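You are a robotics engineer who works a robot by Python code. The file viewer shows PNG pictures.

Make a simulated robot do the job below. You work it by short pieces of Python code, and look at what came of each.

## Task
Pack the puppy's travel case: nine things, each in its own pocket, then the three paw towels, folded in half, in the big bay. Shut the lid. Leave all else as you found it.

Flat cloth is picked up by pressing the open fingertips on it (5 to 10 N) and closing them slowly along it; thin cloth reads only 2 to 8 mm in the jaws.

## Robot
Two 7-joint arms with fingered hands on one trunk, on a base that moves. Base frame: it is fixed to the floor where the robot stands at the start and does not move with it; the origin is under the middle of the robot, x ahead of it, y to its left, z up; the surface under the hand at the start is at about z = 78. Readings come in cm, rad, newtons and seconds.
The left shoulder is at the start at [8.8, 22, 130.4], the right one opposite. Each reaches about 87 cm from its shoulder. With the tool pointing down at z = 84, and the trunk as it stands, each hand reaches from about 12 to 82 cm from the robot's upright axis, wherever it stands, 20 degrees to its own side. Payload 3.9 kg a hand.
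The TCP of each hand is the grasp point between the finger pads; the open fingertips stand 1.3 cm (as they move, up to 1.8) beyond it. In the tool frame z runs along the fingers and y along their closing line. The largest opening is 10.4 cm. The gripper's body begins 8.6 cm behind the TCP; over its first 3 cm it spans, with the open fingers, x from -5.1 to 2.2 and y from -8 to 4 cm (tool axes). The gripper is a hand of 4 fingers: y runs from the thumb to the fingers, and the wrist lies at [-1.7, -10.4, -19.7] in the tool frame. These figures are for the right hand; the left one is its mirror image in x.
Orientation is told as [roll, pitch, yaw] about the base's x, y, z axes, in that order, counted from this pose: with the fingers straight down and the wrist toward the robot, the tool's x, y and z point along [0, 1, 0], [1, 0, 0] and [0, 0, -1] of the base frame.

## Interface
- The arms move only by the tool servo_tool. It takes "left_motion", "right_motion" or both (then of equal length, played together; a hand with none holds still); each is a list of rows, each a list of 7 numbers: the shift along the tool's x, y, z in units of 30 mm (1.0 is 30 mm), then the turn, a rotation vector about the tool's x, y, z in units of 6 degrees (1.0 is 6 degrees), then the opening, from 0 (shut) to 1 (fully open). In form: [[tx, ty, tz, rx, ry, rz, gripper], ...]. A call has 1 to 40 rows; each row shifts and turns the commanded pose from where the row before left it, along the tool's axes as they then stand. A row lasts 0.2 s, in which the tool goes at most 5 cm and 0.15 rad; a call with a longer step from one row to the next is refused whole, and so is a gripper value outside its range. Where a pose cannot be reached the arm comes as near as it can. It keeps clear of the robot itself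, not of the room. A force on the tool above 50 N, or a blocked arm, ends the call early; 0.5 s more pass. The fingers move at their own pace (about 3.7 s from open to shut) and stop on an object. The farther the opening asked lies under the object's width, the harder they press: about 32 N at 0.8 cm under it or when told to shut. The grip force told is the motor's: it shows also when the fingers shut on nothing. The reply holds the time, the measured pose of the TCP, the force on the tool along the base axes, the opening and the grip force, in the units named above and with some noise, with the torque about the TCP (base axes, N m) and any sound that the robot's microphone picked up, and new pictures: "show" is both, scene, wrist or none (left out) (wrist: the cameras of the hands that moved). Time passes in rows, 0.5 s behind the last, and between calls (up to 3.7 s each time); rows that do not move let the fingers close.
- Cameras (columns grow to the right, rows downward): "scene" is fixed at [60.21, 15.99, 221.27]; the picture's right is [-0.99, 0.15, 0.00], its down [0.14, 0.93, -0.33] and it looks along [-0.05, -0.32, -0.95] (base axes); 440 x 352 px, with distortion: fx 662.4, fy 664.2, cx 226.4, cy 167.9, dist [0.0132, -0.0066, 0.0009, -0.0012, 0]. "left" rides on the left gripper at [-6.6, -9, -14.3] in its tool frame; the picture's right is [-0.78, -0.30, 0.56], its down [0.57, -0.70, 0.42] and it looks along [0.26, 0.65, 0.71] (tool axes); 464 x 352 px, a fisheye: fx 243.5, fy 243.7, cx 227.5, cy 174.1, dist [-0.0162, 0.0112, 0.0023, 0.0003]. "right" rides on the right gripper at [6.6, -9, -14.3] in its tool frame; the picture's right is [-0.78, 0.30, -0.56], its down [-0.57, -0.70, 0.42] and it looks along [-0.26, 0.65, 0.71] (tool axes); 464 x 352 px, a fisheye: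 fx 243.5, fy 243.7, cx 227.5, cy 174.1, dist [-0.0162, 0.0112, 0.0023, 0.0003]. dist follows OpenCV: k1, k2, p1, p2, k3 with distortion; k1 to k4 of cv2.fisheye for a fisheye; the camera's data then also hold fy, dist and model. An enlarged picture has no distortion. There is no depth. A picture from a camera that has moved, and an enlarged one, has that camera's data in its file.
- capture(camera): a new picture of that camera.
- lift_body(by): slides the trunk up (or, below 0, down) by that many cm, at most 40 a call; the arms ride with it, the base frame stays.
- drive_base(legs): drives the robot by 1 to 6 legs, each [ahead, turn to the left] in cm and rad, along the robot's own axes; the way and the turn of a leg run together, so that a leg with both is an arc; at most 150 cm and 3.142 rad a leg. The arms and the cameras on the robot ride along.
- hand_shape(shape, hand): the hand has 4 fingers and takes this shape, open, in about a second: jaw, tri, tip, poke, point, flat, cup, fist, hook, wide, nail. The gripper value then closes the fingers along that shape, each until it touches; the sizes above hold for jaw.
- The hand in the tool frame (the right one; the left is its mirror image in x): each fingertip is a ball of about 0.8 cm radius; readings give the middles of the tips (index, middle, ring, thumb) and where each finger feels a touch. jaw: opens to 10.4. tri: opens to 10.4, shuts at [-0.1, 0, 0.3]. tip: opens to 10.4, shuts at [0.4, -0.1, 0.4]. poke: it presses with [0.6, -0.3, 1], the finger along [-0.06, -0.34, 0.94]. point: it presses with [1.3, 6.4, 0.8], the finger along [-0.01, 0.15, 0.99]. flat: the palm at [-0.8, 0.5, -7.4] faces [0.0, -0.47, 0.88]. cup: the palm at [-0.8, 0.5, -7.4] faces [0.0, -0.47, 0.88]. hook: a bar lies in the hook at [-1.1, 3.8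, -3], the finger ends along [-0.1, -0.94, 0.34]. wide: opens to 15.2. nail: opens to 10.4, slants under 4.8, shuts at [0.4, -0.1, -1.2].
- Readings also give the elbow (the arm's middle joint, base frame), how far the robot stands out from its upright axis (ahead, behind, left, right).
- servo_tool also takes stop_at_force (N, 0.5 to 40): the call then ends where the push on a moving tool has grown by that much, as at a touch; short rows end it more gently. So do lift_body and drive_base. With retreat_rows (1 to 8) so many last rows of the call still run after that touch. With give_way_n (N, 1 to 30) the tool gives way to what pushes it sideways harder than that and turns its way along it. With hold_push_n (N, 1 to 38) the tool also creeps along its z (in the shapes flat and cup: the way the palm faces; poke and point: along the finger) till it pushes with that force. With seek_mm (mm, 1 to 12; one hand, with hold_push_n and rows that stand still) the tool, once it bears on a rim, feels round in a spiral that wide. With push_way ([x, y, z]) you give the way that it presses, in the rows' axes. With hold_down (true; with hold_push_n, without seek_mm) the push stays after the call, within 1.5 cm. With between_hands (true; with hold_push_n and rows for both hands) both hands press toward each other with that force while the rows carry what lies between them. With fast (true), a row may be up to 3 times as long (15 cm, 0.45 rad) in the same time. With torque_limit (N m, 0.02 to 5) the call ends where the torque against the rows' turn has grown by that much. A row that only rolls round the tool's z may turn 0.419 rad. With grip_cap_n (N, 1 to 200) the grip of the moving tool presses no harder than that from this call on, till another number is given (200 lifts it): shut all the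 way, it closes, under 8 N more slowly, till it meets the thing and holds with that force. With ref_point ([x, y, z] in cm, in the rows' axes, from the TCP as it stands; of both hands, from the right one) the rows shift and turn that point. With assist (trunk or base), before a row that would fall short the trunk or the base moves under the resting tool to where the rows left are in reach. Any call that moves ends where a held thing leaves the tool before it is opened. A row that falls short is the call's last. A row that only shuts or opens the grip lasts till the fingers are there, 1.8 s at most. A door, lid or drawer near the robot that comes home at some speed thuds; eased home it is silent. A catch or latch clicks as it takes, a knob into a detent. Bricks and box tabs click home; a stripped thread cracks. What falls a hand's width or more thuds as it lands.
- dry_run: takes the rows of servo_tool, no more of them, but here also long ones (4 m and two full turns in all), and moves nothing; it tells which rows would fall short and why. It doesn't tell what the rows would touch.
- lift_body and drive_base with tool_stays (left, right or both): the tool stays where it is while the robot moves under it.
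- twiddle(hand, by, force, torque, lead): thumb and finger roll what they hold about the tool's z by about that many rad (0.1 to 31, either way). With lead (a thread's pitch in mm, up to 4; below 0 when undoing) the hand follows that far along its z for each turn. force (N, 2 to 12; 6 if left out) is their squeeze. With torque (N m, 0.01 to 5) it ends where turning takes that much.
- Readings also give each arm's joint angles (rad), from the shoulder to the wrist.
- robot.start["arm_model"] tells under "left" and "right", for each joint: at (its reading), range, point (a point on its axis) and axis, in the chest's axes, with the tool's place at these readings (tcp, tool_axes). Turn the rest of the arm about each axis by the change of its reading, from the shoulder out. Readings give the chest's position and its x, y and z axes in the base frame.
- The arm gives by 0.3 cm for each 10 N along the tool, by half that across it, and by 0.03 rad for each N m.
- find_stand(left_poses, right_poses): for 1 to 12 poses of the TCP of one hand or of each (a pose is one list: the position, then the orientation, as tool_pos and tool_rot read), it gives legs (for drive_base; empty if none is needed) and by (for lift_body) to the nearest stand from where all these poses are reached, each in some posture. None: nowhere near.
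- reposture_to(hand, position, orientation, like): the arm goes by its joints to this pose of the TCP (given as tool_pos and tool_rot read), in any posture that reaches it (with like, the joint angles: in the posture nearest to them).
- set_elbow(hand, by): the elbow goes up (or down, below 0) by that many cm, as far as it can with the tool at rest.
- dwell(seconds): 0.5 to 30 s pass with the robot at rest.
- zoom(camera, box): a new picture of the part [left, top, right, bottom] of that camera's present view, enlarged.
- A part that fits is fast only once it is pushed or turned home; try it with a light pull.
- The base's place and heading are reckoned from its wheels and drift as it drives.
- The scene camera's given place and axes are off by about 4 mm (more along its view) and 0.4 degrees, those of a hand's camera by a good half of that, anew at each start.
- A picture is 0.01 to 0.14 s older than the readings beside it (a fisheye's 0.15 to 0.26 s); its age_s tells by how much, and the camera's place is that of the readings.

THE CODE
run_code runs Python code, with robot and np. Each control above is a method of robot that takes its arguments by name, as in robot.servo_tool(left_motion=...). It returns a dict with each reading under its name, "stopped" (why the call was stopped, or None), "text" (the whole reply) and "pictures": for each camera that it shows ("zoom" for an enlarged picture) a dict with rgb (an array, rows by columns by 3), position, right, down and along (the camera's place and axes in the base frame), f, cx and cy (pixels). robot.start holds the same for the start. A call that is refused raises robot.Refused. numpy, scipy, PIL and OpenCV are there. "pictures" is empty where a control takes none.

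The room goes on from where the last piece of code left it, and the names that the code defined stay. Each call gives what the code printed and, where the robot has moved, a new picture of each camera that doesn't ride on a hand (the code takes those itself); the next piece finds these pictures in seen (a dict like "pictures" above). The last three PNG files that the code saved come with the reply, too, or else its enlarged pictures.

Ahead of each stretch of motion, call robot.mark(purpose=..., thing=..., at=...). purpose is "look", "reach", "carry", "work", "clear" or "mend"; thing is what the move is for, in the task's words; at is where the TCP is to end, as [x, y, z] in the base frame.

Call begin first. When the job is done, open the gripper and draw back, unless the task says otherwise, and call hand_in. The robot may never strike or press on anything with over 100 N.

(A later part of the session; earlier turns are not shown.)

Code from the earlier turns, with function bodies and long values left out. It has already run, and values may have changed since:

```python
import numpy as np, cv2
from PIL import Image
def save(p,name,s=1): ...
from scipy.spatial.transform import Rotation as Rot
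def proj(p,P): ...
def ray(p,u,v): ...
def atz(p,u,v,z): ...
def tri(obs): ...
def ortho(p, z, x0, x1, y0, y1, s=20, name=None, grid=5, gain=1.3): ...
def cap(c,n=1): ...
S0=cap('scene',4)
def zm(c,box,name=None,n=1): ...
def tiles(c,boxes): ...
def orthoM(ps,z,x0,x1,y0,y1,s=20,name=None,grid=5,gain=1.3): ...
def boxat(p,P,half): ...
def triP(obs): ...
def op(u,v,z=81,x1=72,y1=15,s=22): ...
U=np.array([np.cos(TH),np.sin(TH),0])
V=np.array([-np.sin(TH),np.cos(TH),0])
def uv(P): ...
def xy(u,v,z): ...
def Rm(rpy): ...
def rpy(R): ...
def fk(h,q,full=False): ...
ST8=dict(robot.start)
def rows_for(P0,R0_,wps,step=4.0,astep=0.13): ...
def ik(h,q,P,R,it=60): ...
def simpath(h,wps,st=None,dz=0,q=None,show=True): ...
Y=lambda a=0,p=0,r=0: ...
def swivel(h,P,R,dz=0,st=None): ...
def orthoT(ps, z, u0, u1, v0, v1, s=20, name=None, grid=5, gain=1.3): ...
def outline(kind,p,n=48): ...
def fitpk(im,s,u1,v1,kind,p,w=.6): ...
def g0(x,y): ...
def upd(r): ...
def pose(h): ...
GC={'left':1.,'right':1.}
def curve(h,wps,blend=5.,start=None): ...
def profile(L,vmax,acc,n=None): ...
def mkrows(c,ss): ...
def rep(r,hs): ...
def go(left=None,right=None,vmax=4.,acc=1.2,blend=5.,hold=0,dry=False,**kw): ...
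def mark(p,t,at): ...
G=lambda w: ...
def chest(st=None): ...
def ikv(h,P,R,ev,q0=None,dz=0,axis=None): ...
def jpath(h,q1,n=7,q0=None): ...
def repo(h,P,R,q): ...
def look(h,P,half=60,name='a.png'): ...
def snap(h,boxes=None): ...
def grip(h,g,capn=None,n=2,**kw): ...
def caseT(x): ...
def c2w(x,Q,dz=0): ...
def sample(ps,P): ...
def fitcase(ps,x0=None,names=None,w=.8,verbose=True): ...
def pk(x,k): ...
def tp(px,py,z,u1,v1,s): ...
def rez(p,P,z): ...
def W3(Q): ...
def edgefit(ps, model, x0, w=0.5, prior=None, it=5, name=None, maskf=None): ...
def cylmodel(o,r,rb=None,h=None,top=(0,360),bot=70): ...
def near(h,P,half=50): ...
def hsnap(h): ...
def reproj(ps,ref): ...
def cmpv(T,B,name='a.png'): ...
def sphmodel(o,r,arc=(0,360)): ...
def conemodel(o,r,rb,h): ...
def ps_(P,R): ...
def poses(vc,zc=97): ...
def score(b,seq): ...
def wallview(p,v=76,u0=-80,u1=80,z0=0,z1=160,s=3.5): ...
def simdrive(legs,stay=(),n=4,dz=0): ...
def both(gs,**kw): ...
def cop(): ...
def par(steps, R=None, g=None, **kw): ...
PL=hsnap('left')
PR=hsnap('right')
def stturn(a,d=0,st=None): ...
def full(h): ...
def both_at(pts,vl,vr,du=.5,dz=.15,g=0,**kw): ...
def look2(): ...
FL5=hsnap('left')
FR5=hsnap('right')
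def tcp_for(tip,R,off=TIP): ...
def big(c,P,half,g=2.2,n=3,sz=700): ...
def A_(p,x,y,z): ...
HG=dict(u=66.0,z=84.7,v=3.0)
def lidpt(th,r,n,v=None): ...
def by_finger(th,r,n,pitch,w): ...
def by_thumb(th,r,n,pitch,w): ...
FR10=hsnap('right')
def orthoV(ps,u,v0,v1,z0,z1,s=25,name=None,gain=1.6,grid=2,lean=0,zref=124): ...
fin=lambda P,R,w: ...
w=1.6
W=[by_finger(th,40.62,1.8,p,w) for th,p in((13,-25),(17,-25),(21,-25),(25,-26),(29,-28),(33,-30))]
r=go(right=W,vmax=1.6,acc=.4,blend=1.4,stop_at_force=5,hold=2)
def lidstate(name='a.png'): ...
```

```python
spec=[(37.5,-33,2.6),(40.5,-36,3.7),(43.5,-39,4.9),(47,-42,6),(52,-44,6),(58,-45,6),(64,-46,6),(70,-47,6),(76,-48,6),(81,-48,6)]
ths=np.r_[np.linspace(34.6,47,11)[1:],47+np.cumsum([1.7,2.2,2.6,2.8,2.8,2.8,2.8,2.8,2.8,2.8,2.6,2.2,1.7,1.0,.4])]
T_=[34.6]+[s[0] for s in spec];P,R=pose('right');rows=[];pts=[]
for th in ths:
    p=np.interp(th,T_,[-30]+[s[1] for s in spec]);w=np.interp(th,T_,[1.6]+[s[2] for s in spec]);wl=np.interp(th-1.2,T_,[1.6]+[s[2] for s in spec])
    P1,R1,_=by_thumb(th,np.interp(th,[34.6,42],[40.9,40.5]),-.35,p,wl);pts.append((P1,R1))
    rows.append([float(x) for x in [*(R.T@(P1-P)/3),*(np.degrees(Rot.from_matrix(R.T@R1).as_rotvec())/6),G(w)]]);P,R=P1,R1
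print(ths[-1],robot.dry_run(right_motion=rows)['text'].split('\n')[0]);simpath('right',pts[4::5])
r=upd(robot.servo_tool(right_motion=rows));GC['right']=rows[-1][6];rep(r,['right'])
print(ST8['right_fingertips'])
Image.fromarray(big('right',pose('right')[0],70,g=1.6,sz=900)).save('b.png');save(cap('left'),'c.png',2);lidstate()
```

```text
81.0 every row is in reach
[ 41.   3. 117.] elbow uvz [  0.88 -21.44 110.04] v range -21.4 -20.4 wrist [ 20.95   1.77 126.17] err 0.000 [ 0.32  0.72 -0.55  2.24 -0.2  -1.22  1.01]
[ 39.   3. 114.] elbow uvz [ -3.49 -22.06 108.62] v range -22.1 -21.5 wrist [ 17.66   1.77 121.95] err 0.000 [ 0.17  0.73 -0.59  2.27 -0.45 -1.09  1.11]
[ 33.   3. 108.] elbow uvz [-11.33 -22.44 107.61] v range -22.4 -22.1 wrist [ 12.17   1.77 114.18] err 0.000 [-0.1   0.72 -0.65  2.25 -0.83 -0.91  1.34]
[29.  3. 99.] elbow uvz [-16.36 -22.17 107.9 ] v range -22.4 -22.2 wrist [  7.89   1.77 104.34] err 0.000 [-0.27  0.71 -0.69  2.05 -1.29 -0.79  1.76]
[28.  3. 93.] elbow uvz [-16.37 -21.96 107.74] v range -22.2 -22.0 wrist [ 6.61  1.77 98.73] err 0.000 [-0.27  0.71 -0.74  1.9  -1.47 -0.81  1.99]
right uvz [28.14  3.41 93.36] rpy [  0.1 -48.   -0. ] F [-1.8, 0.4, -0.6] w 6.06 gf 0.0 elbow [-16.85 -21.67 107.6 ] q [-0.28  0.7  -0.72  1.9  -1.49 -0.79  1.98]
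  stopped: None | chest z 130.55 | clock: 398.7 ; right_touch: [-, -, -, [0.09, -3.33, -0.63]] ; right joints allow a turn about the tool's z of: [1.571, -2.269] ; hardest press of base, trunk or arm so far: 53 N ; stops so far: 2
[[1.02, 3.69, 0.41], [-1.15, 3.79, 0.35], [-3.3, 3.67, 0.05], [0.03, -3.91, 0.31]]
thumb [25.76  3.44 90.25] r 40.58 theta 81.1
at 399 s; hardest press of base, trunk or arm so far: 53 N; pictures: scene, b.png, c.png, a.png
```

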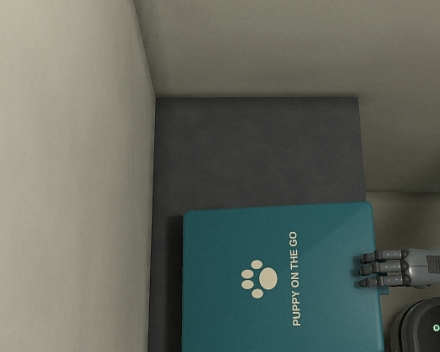

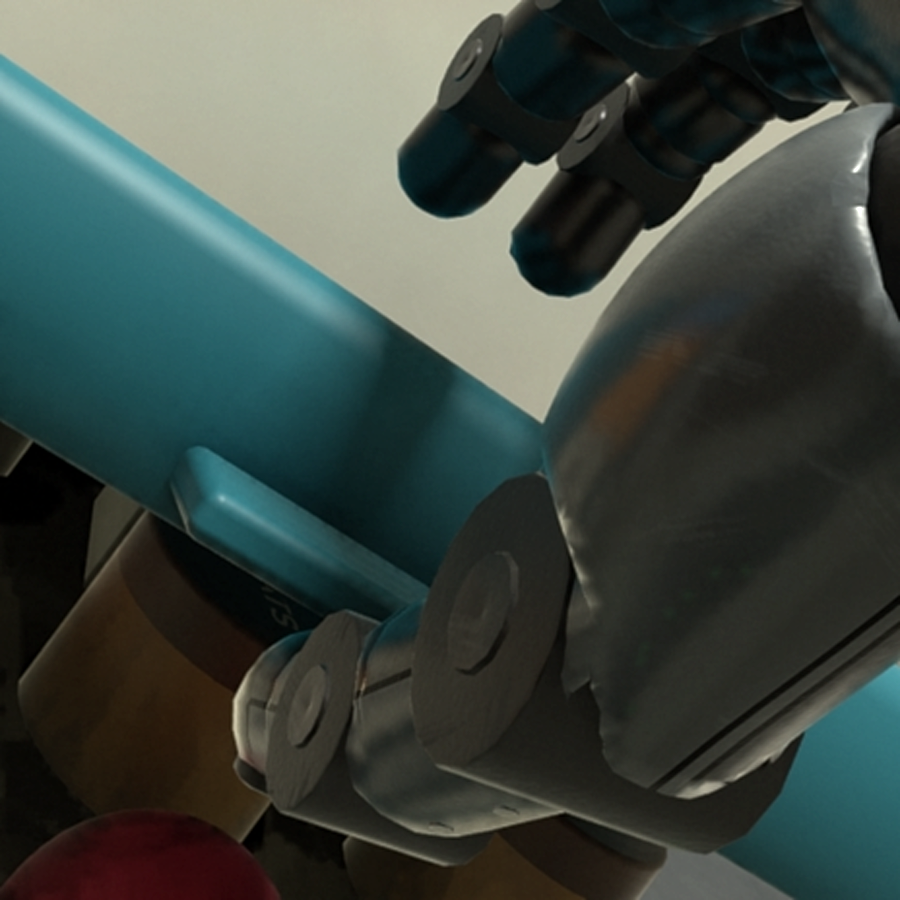

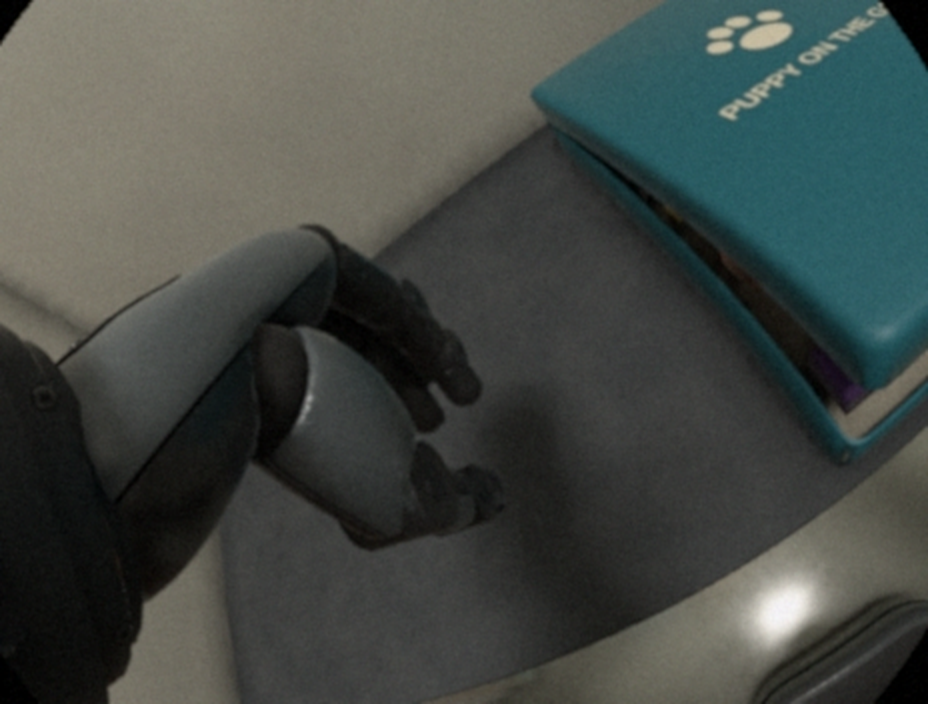

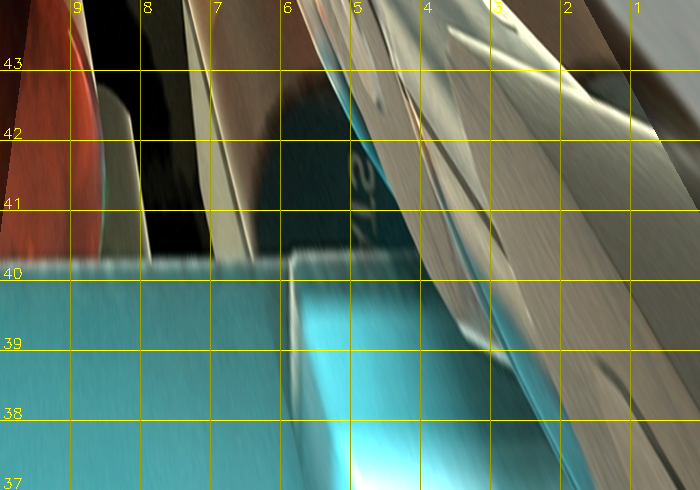

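```python
W=[by_thumb(th,rr,-.35,-48,6) for th,rr in((84,40.6),(87,40.65),(90,40.7),(91.2,40.7))]
r=go(right=W,vmax=.55,acc=.2,blend=1,stop_at_force=5,hold=3)
print(r['text'])
Image.fromarray(big('right',pose('right')[0],80,g=1.6,sz=900)).save('b.png');Image.fromarray(big('left',xy(35,15,84),70,g=1.8,sz=900)).save('c.png');save(cap('right'),'a.png',2)
```

```text
right uvz [27.58  3.48 87.09] rpy [  0.1 -48.3  -0. ] F [0.3, 0.1, 3.5] w 6.06 gf 0.1 elbow [-15.44 -20.87 106.69] q [-0.22  0.66 -0.79  1.68 -1.64 -0.84  2.2 ]
  stopped: stopped in row 15 (right hand): the force on the tool changed by as much as was asked; the commanded pose now lies on the row's line, as far along as the tool got | chest z 130.55 | clock: 402.4 ; right_touch: [[1.07, 3.45, 0.82], [-1.05, 3.41, 0.81], -, -] ; right joints allow a turn about the tool's z of: [1.571, -5.934] ; hardest press of base, trunk or arm so far: 53 N ; stops so far: 2 ; stopped in row 15 (right hand): the force on the tool changed by as much as was asked; the commanded pose now lies on the row's line, as far along as the tool got
clock: 402.4
left_tool_pos: [37.07, 25.96, 96.04]
left_tool_rot: [-0.003, 0.0, -0.143]
left_wrist_force: [-0.3, -0.3, 0.1]
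left_ft_torque: [0.05, -0.01, 0.04]
left_gripper_width: 2.41
left_grasp_force: 0.0
left_shape: tri
left_fingertips: [[-0.8, 2.08, 0.42], [1.07, 2.01, 0.38], [2.98, -0.7, -5.4], [0.02, -2.19, 0.31]]
left_joint angles: [0.401, 0.791, -0.864, 2.098, 0.244, -1.339, 1.096]
left_elbow: [7.71, 58.02, 111.48]
right_tool_pos: [27.79, -0.54, 87.09]
right_tool_rot: [0.001, -0.843, -0.145]
right_wrist_force: [0.3, 0.1, 3.5]
right_ft_torque: [-0.02, -0.06, -0.07]
right_gripper_width: 6.06
right_grasp_force: 0.1
right_shape: jaw
right_fingertips: [[0.96, 3.78, 0.4], [-1.15, 3.79, 0.35], [-3.24, 3.75, 0.02], [0.03, -3.91, 0.31]]
right_touch: [[1.07, 3.45, 0.82], [-1.05, 3.41, 0.81], -, -]
right_joint angles: [-0.225, 0.661, -0.791, 1.681, -1.639, -0.841, 2.204]
right_elbow: [-18.29, -18.42, 106.69]
right joints allow a turn about the tool's z of: [1.571, -5.934]
trunk travel left (down, up): [-75.9, 18.1]
robot x, y, heading: [-16.79, 19.8, -0.106]
stands out: [59.0, 24.0, 48.0, 46.0]
chest position: [-16.51, 20.0, 130.55]
chest axes: [[0.9941, -0.1082, 0.0003], [0.1082, 0.9941, -0.0001], [-0.0003, 0.0001, 1.0]]
hardest press of base, trunk or arm so far: 53 N
stops so far: 2
stopped in row 15 (right hand): the force on the tool changed by as much as was asked; the commanded pose now lies on the row's line, as far along as the tool got
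at 402 s; hardest press of base, trunk or arm so far: 53 N; pictures: scene, b.png, c.png, a.png
```

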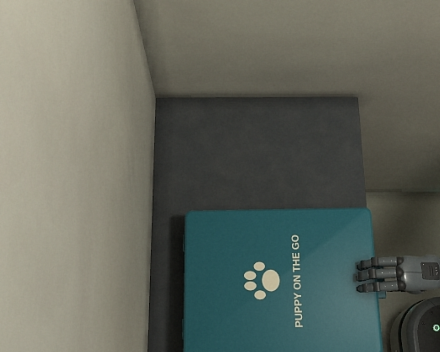

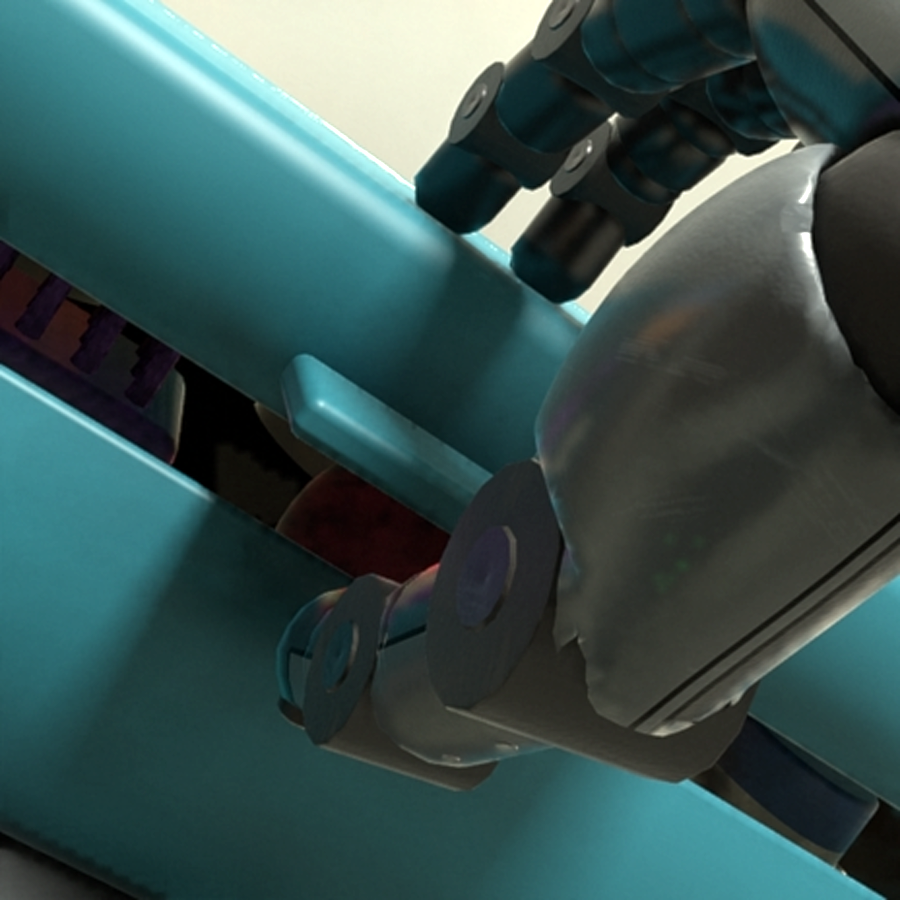

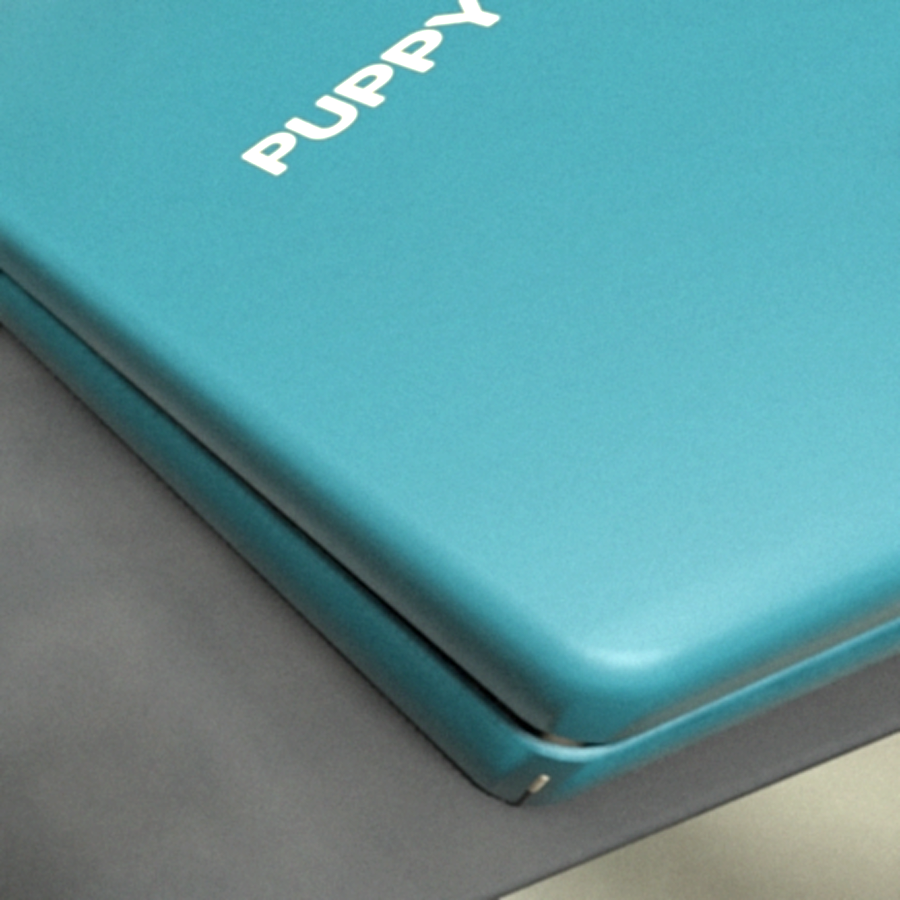

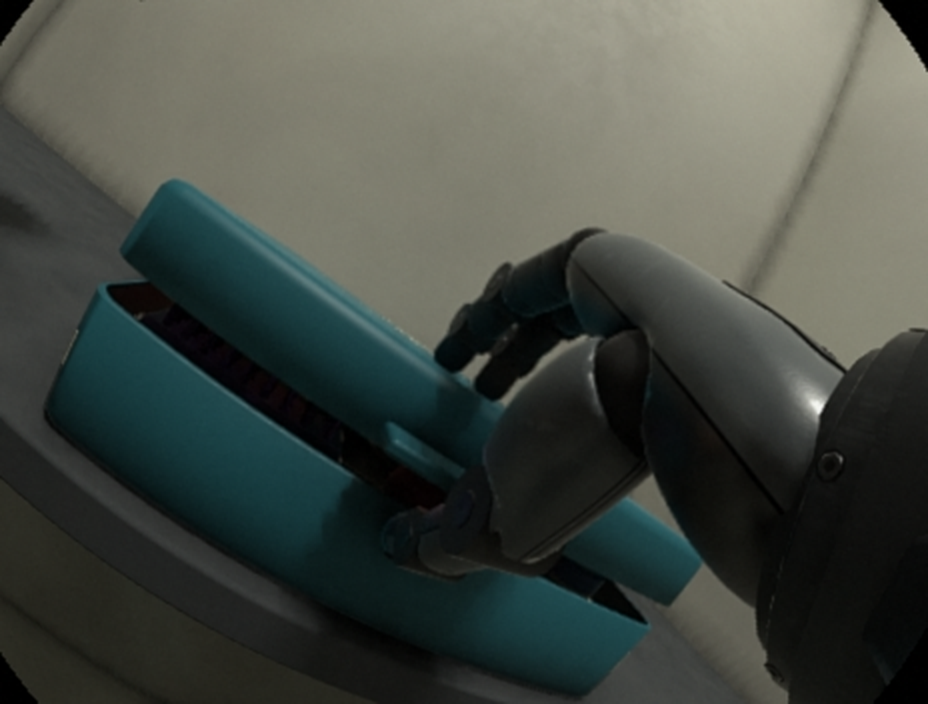

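```python
# heights from two hand-camera views, referenced to flat foam features
for nm,ps in(('FR10',FR10),('PL',PL),('PR',PR),('FL5',FL5),('FR5',FR5)):print(nm,uv(np.array(ps[0]['position'])))
ims=[]
for z in(86.0,87.0,88.0):
    ims.append(np.hstack([orthoT(ps,z,26,52,-13,18,14,gain=1.5) for ps in(FR10,PR,PL)]))
Image.fromarray(np.vstack(ims)).save('a.png')
F=[cap('right')]+tiles('right',[[10,90,120,200],[110,160,220,270],[250,240,360,350]])
orthoV(F,26.55,-14,20,76,91,40,'b.png',gain=2.5,grid=1)
```

```text
FR10 [ 33.11  -0.89 114.16]
PL [ 38.4    3.67 109.28]
PR [ 38.41  -0.73 109.04]
FL5 [ 47.57   3.9  106.13]
FR5 [ 48.17  -0.52 106.15]
at 402 s; hardest press of base, trunk or arm so far: 53 N; pictures: a.png, b.png
```

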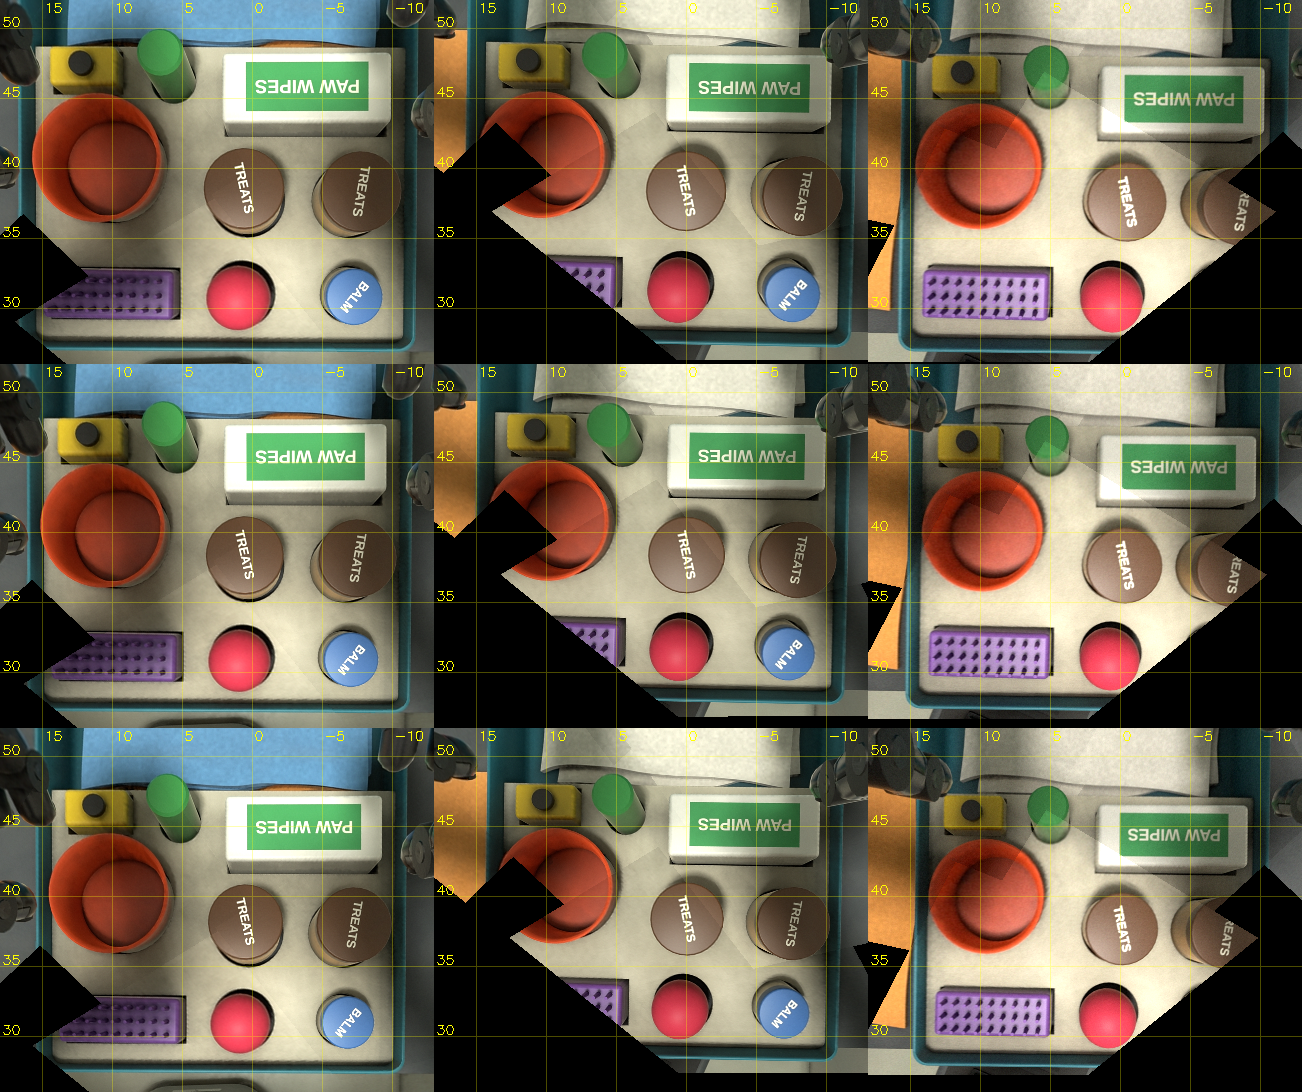

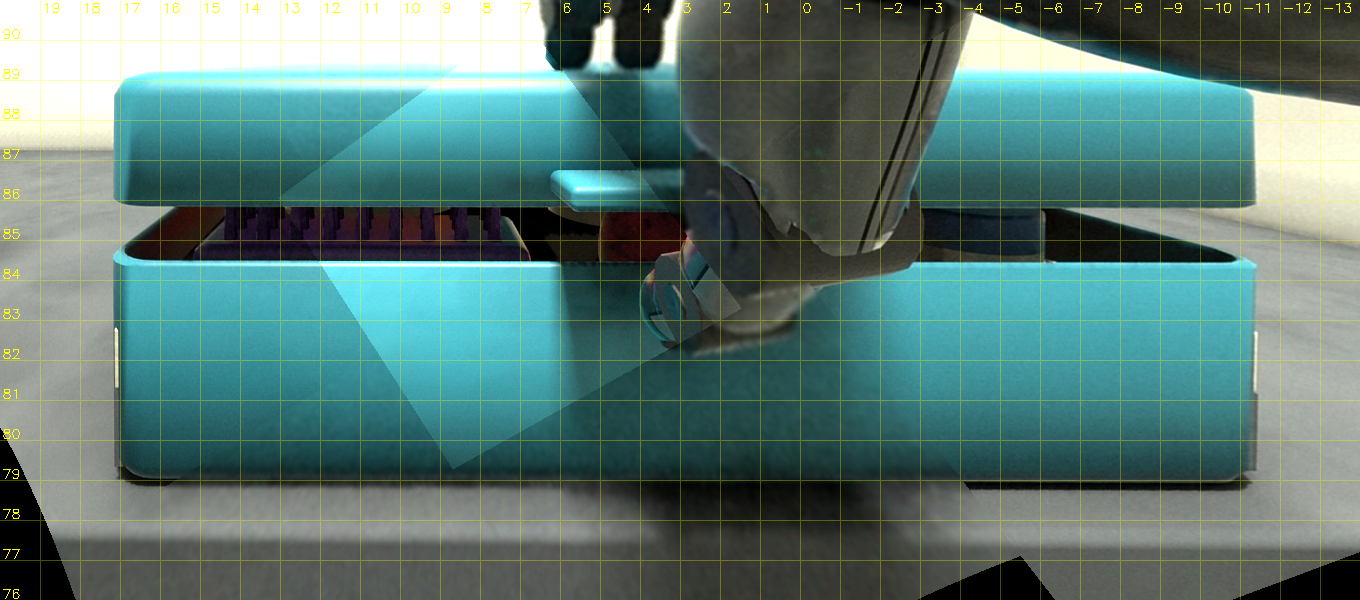

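```python
P,R=pose('right');d=R.T@np.array([0,0,-1.])
rows=[[float(x) for x in d*.2/3]+[0,0,0,GC['right']] for i in range(9)]
r=upd(robot.servo_tool(right_motion=rows,stop_at_force=14));rep(r,['right']);print(ST8['right_fingertips'])
def gap(name='b.png'):
    F=[cap('right')]+tiles('right',[[10,70,130,190],[110,140,230,260],[250,220,370,340]]);orthoV(F,27.1,-14,20,76,91,40,name,gain=2.5,grid=1)
gap()
```

```text
right uvz [27.45  3.47 85.72] rpy [  0.2 -49.   -0.3] F [-1.4, -0.9, 11.7] w 6.09 gf 0.0 elbow [-14.93 -20.35 106.42] q [-0.2   0.65 -0.81  1.62 -1.68 -0.87  2.26]
  stopped: None | chest z 130.59 | clock: 404.6 ; right_touch: [[1.07, 3.4, 0.85], [-1.09, 3.88, 1.22], -, -] ; right joints allow a turn about the tool's z of: [1.745, -5.934] ; heard: click ; hardest press of base, trunk or arm so far: 53 N ; stops so far: 2
[[0.96, 3.78, 0.4], [-1.09, 3.94, 0.41], [-3.24, 3.75, 0.02], [0.03, -3.91, 0.31]]
at 405 s; hardest press of base, trunk or arm so far: 53 N; pictures: scene, b.png
```

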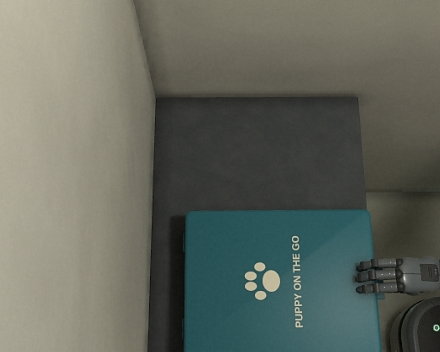

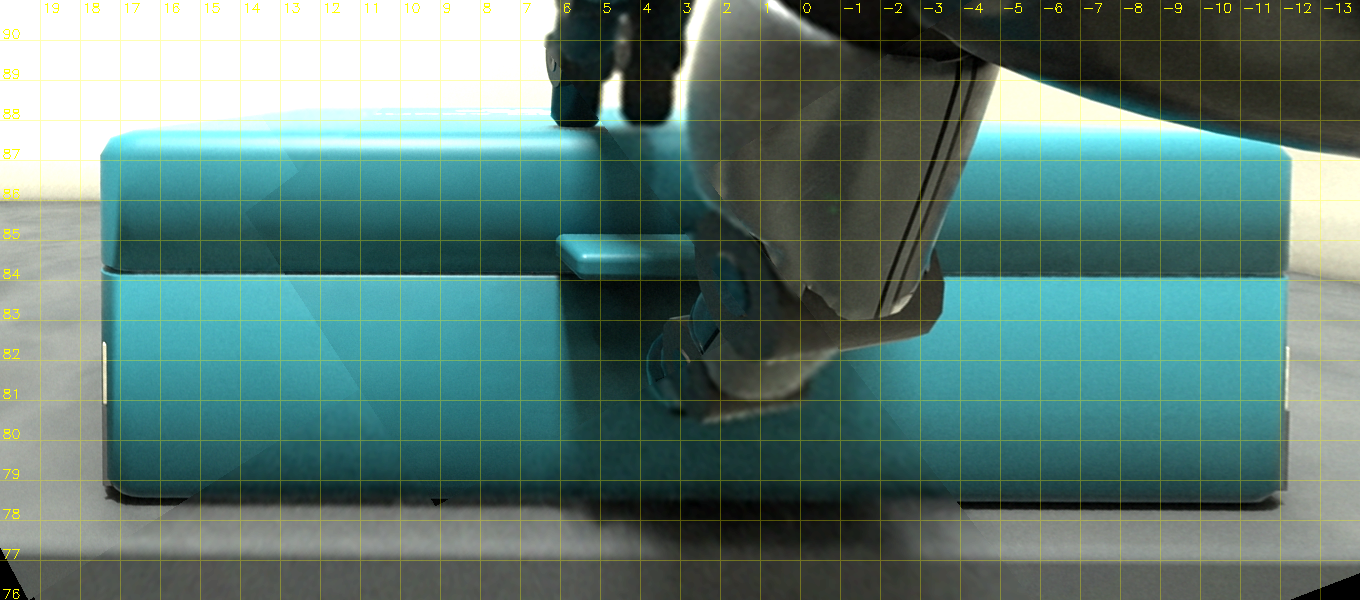

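```python
P,R=pose('right')
wr=[(P+xy(0,0,.8),Y(0,-48),GC['right']),(P+xy(-4.5,0,1.1),Y(0,-48),GC['right']),(xy(19,-1,96),Y(0,-40),1.)]
wl=[(xy(25,32,97),Y(0),1.)]
simpath('right',[w[:2] for w in wr]);simpath('left',[w[:2] for w in wl])
mark('clear','lid',wr[-1][0])
r=go(right=wr,left=wl,vmax=2,acc=.35,blend=2,hold=4)
pr=cap('right');save(pr,'a.png',2);save(cap('left'),'c.png',2)
F=[pr]+[zm('right',boxat(pr,xy(27,v,84.3),50)) for v in(13,3,-7)];orthoV(F,27.1,-14,20,76,91,40,'b.png',gain=2.5,grid=1)
```

```text
[27.  3. 87.] elbow uvz [-15.44 -20.63 106.64] v range -20.6 -20.4 wrist [ 5.85  1.79 91.91] err 0.000 [-0.22  0.66 -0.8   1.66 -1.64 -0.84  2.21]
[23.  3. 87.] elbow uvz [-18.14 -21.61 107.88] v range -21.6 -20.7 wrist [ 1.35  1.79 92.22] err 0.000 [-0.31  0.7  -0.83  1.74 -1.69 -0.9   2.22]
[19. -1. 96.] elbow uvz [-23.21 -26.83 115.5 ] v range -26.8 -22.1 wrist [ -1.64  -2.68 104.35] err 0.000 [-0.59  0.96 -0.66  2.22 -1.38 -0.83  1.94]
[25. 32. 97.] elbow uvz [ -6.1   61.36 112.1 ] v range 58.8 61.4 wrist [ 14.56  33.68 116.65] err 0.000 [ 0.22  0.91 -0.87  2.36  0.14 -1.4   1.16]
left uvz [25.14 31.86 96.98] rpy [0.1 0.  0.2] F [-0.1, -0.2, 0.1] w 9.51 gf 0.0 elbow [ -5.8   61.21 111.99] q [ 0.22  0.91 -0.87  2.36  0.14 -1.4   1.16]
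right uvz [19.34 -1.02 95.58] rpy [  0.  -38.9   0.4] F [0.1, 0.5, 0.4] w 9.63 gf 0.1 elbow [-23.01 -26.69 115.3 ] q [-0.59  0.96 -0.65  2.22 -1.35 -0.81  1.92]
  stopped: None | chest z 130.58 | clock: 408.6 ; left_mean force: [-0.12, -0.07, 0.17] ; right_mean force: [0.05, 0.56, 0.44] ; left joints allow a turn about the tool's z of: [4.538, -1.222] ; right joints allow a turn about the tool's z of: [1.571, -1.396] ; hardest press of base, trunk or arm so far: 53 N ; stops so far: 2
at 410 s; hardest press of base, trunk or arm so far: 53 N; pictures: scene, a.png, c.png, b.png
```

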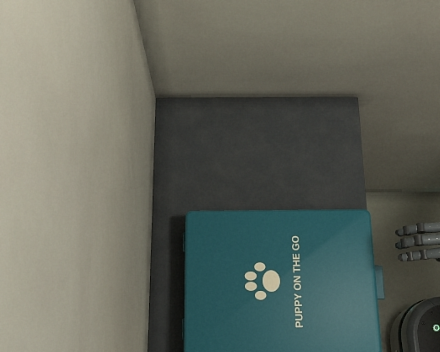

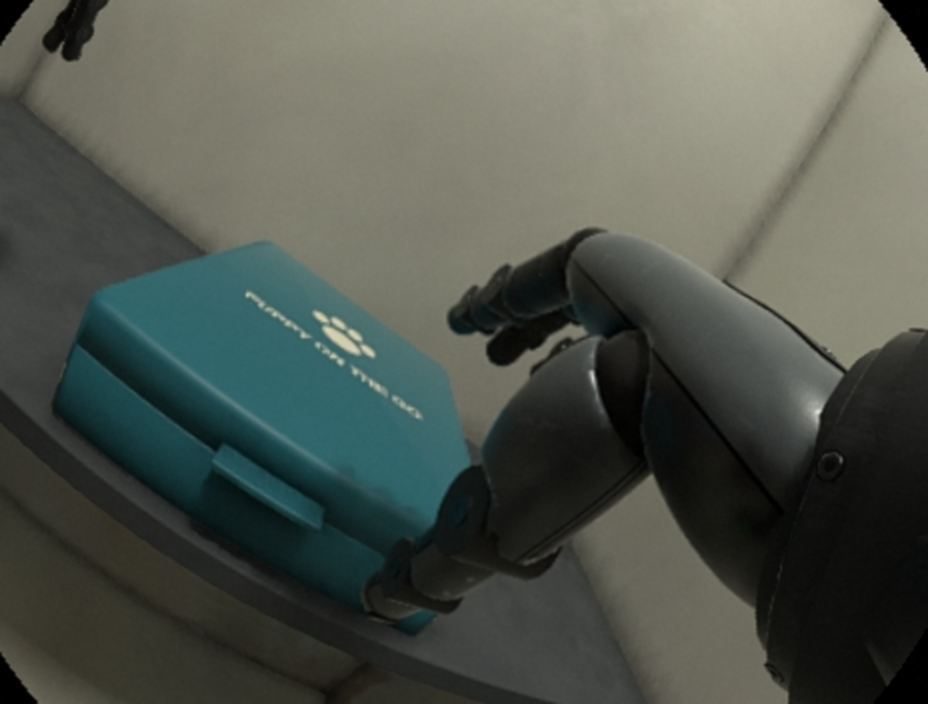

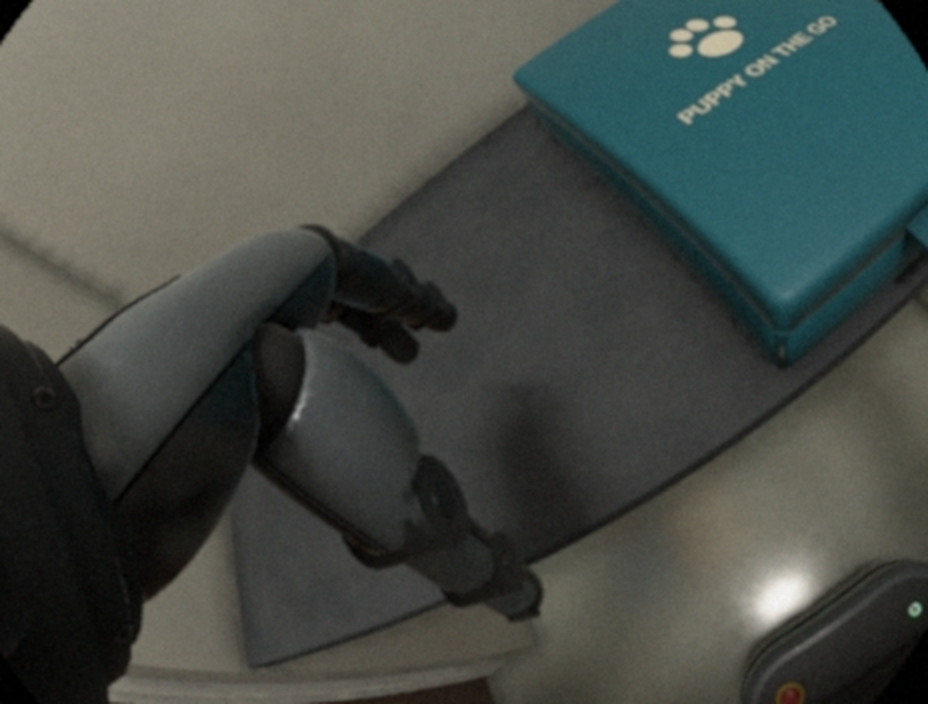

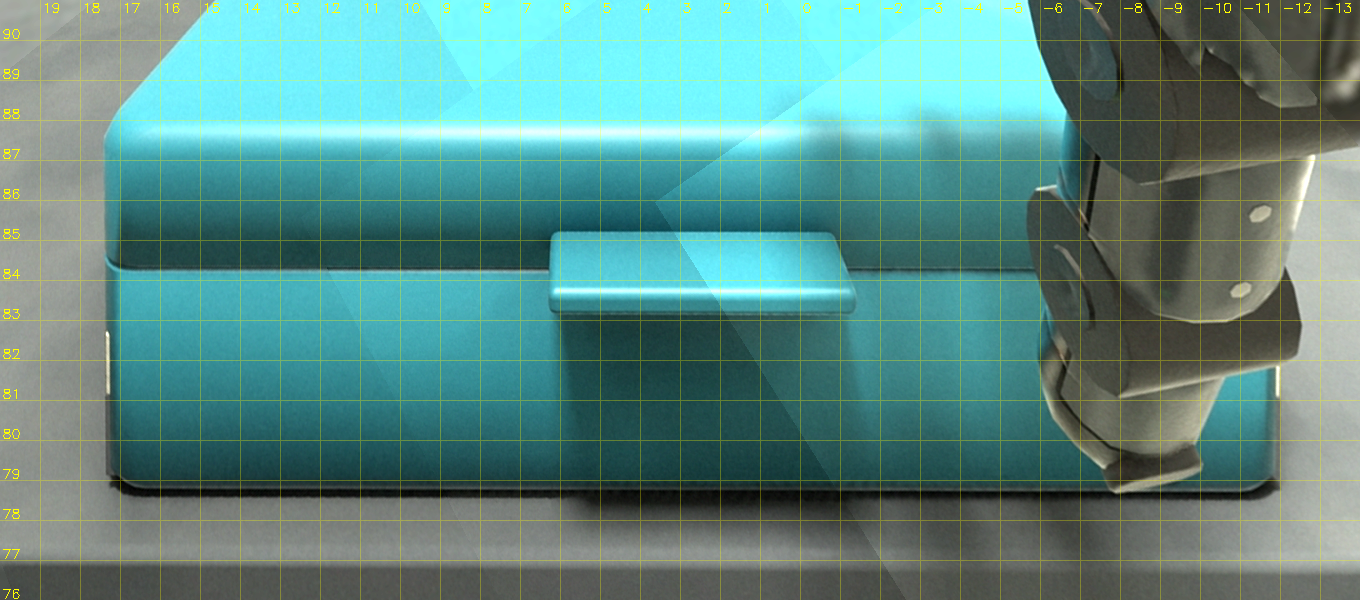

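```python
s=cap('scene');s0=S0['rgb'] if isinstance(S0,dict) and 'rgb' in S0 else S0['scene']['rgb']
Image.fromarray(np.hstack([s0,s['rgb']])).resize((1760,704),Image.BICUBIC).save('a.png')
```

```text
at 412 s; hardest press of base, trunk or arm so far: 53 N; pictures: a.png
```

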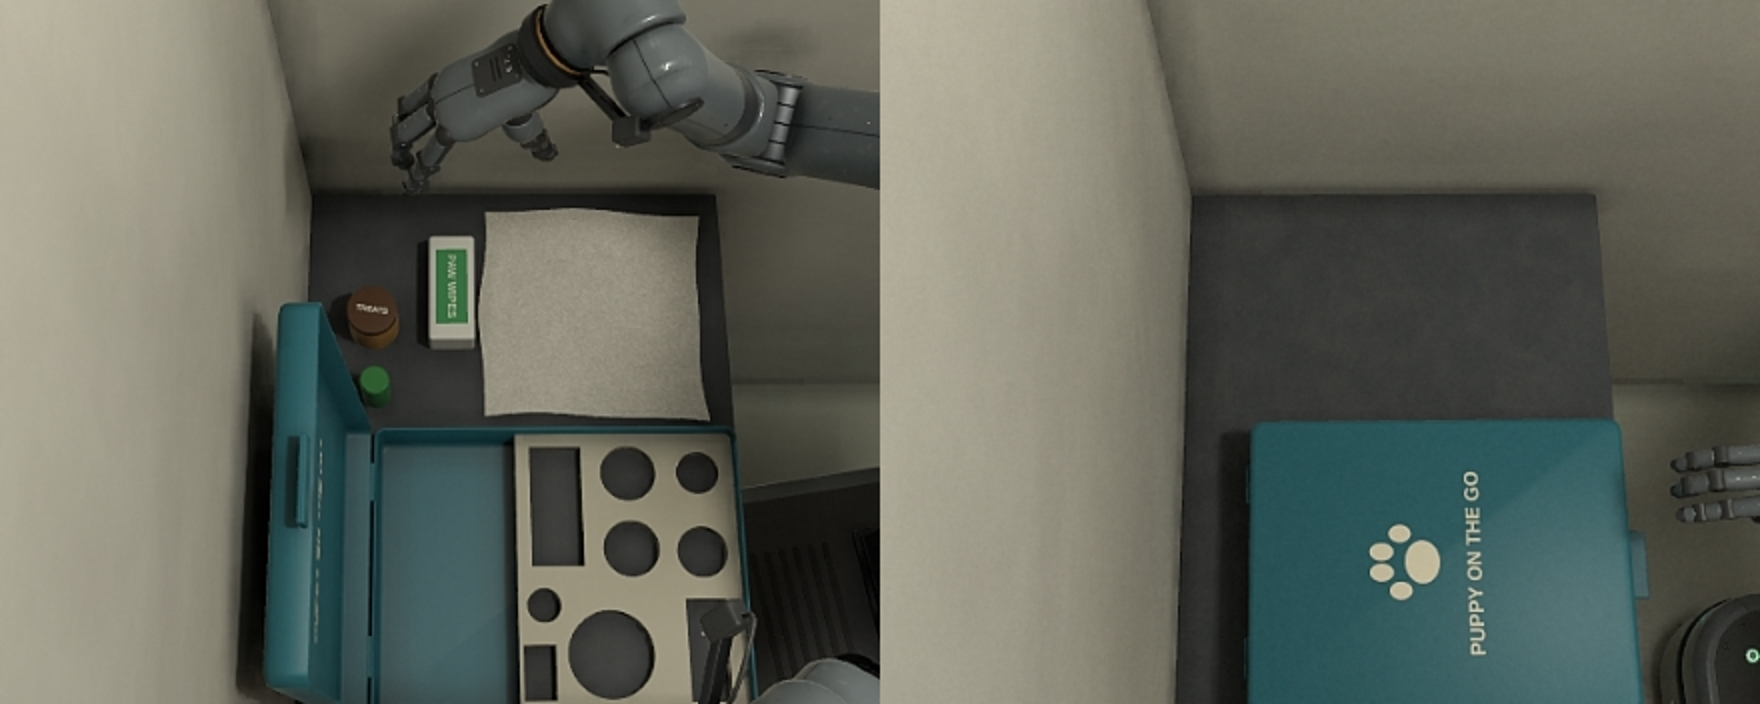

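Request:
hand_in()

```text
Handed in.
```

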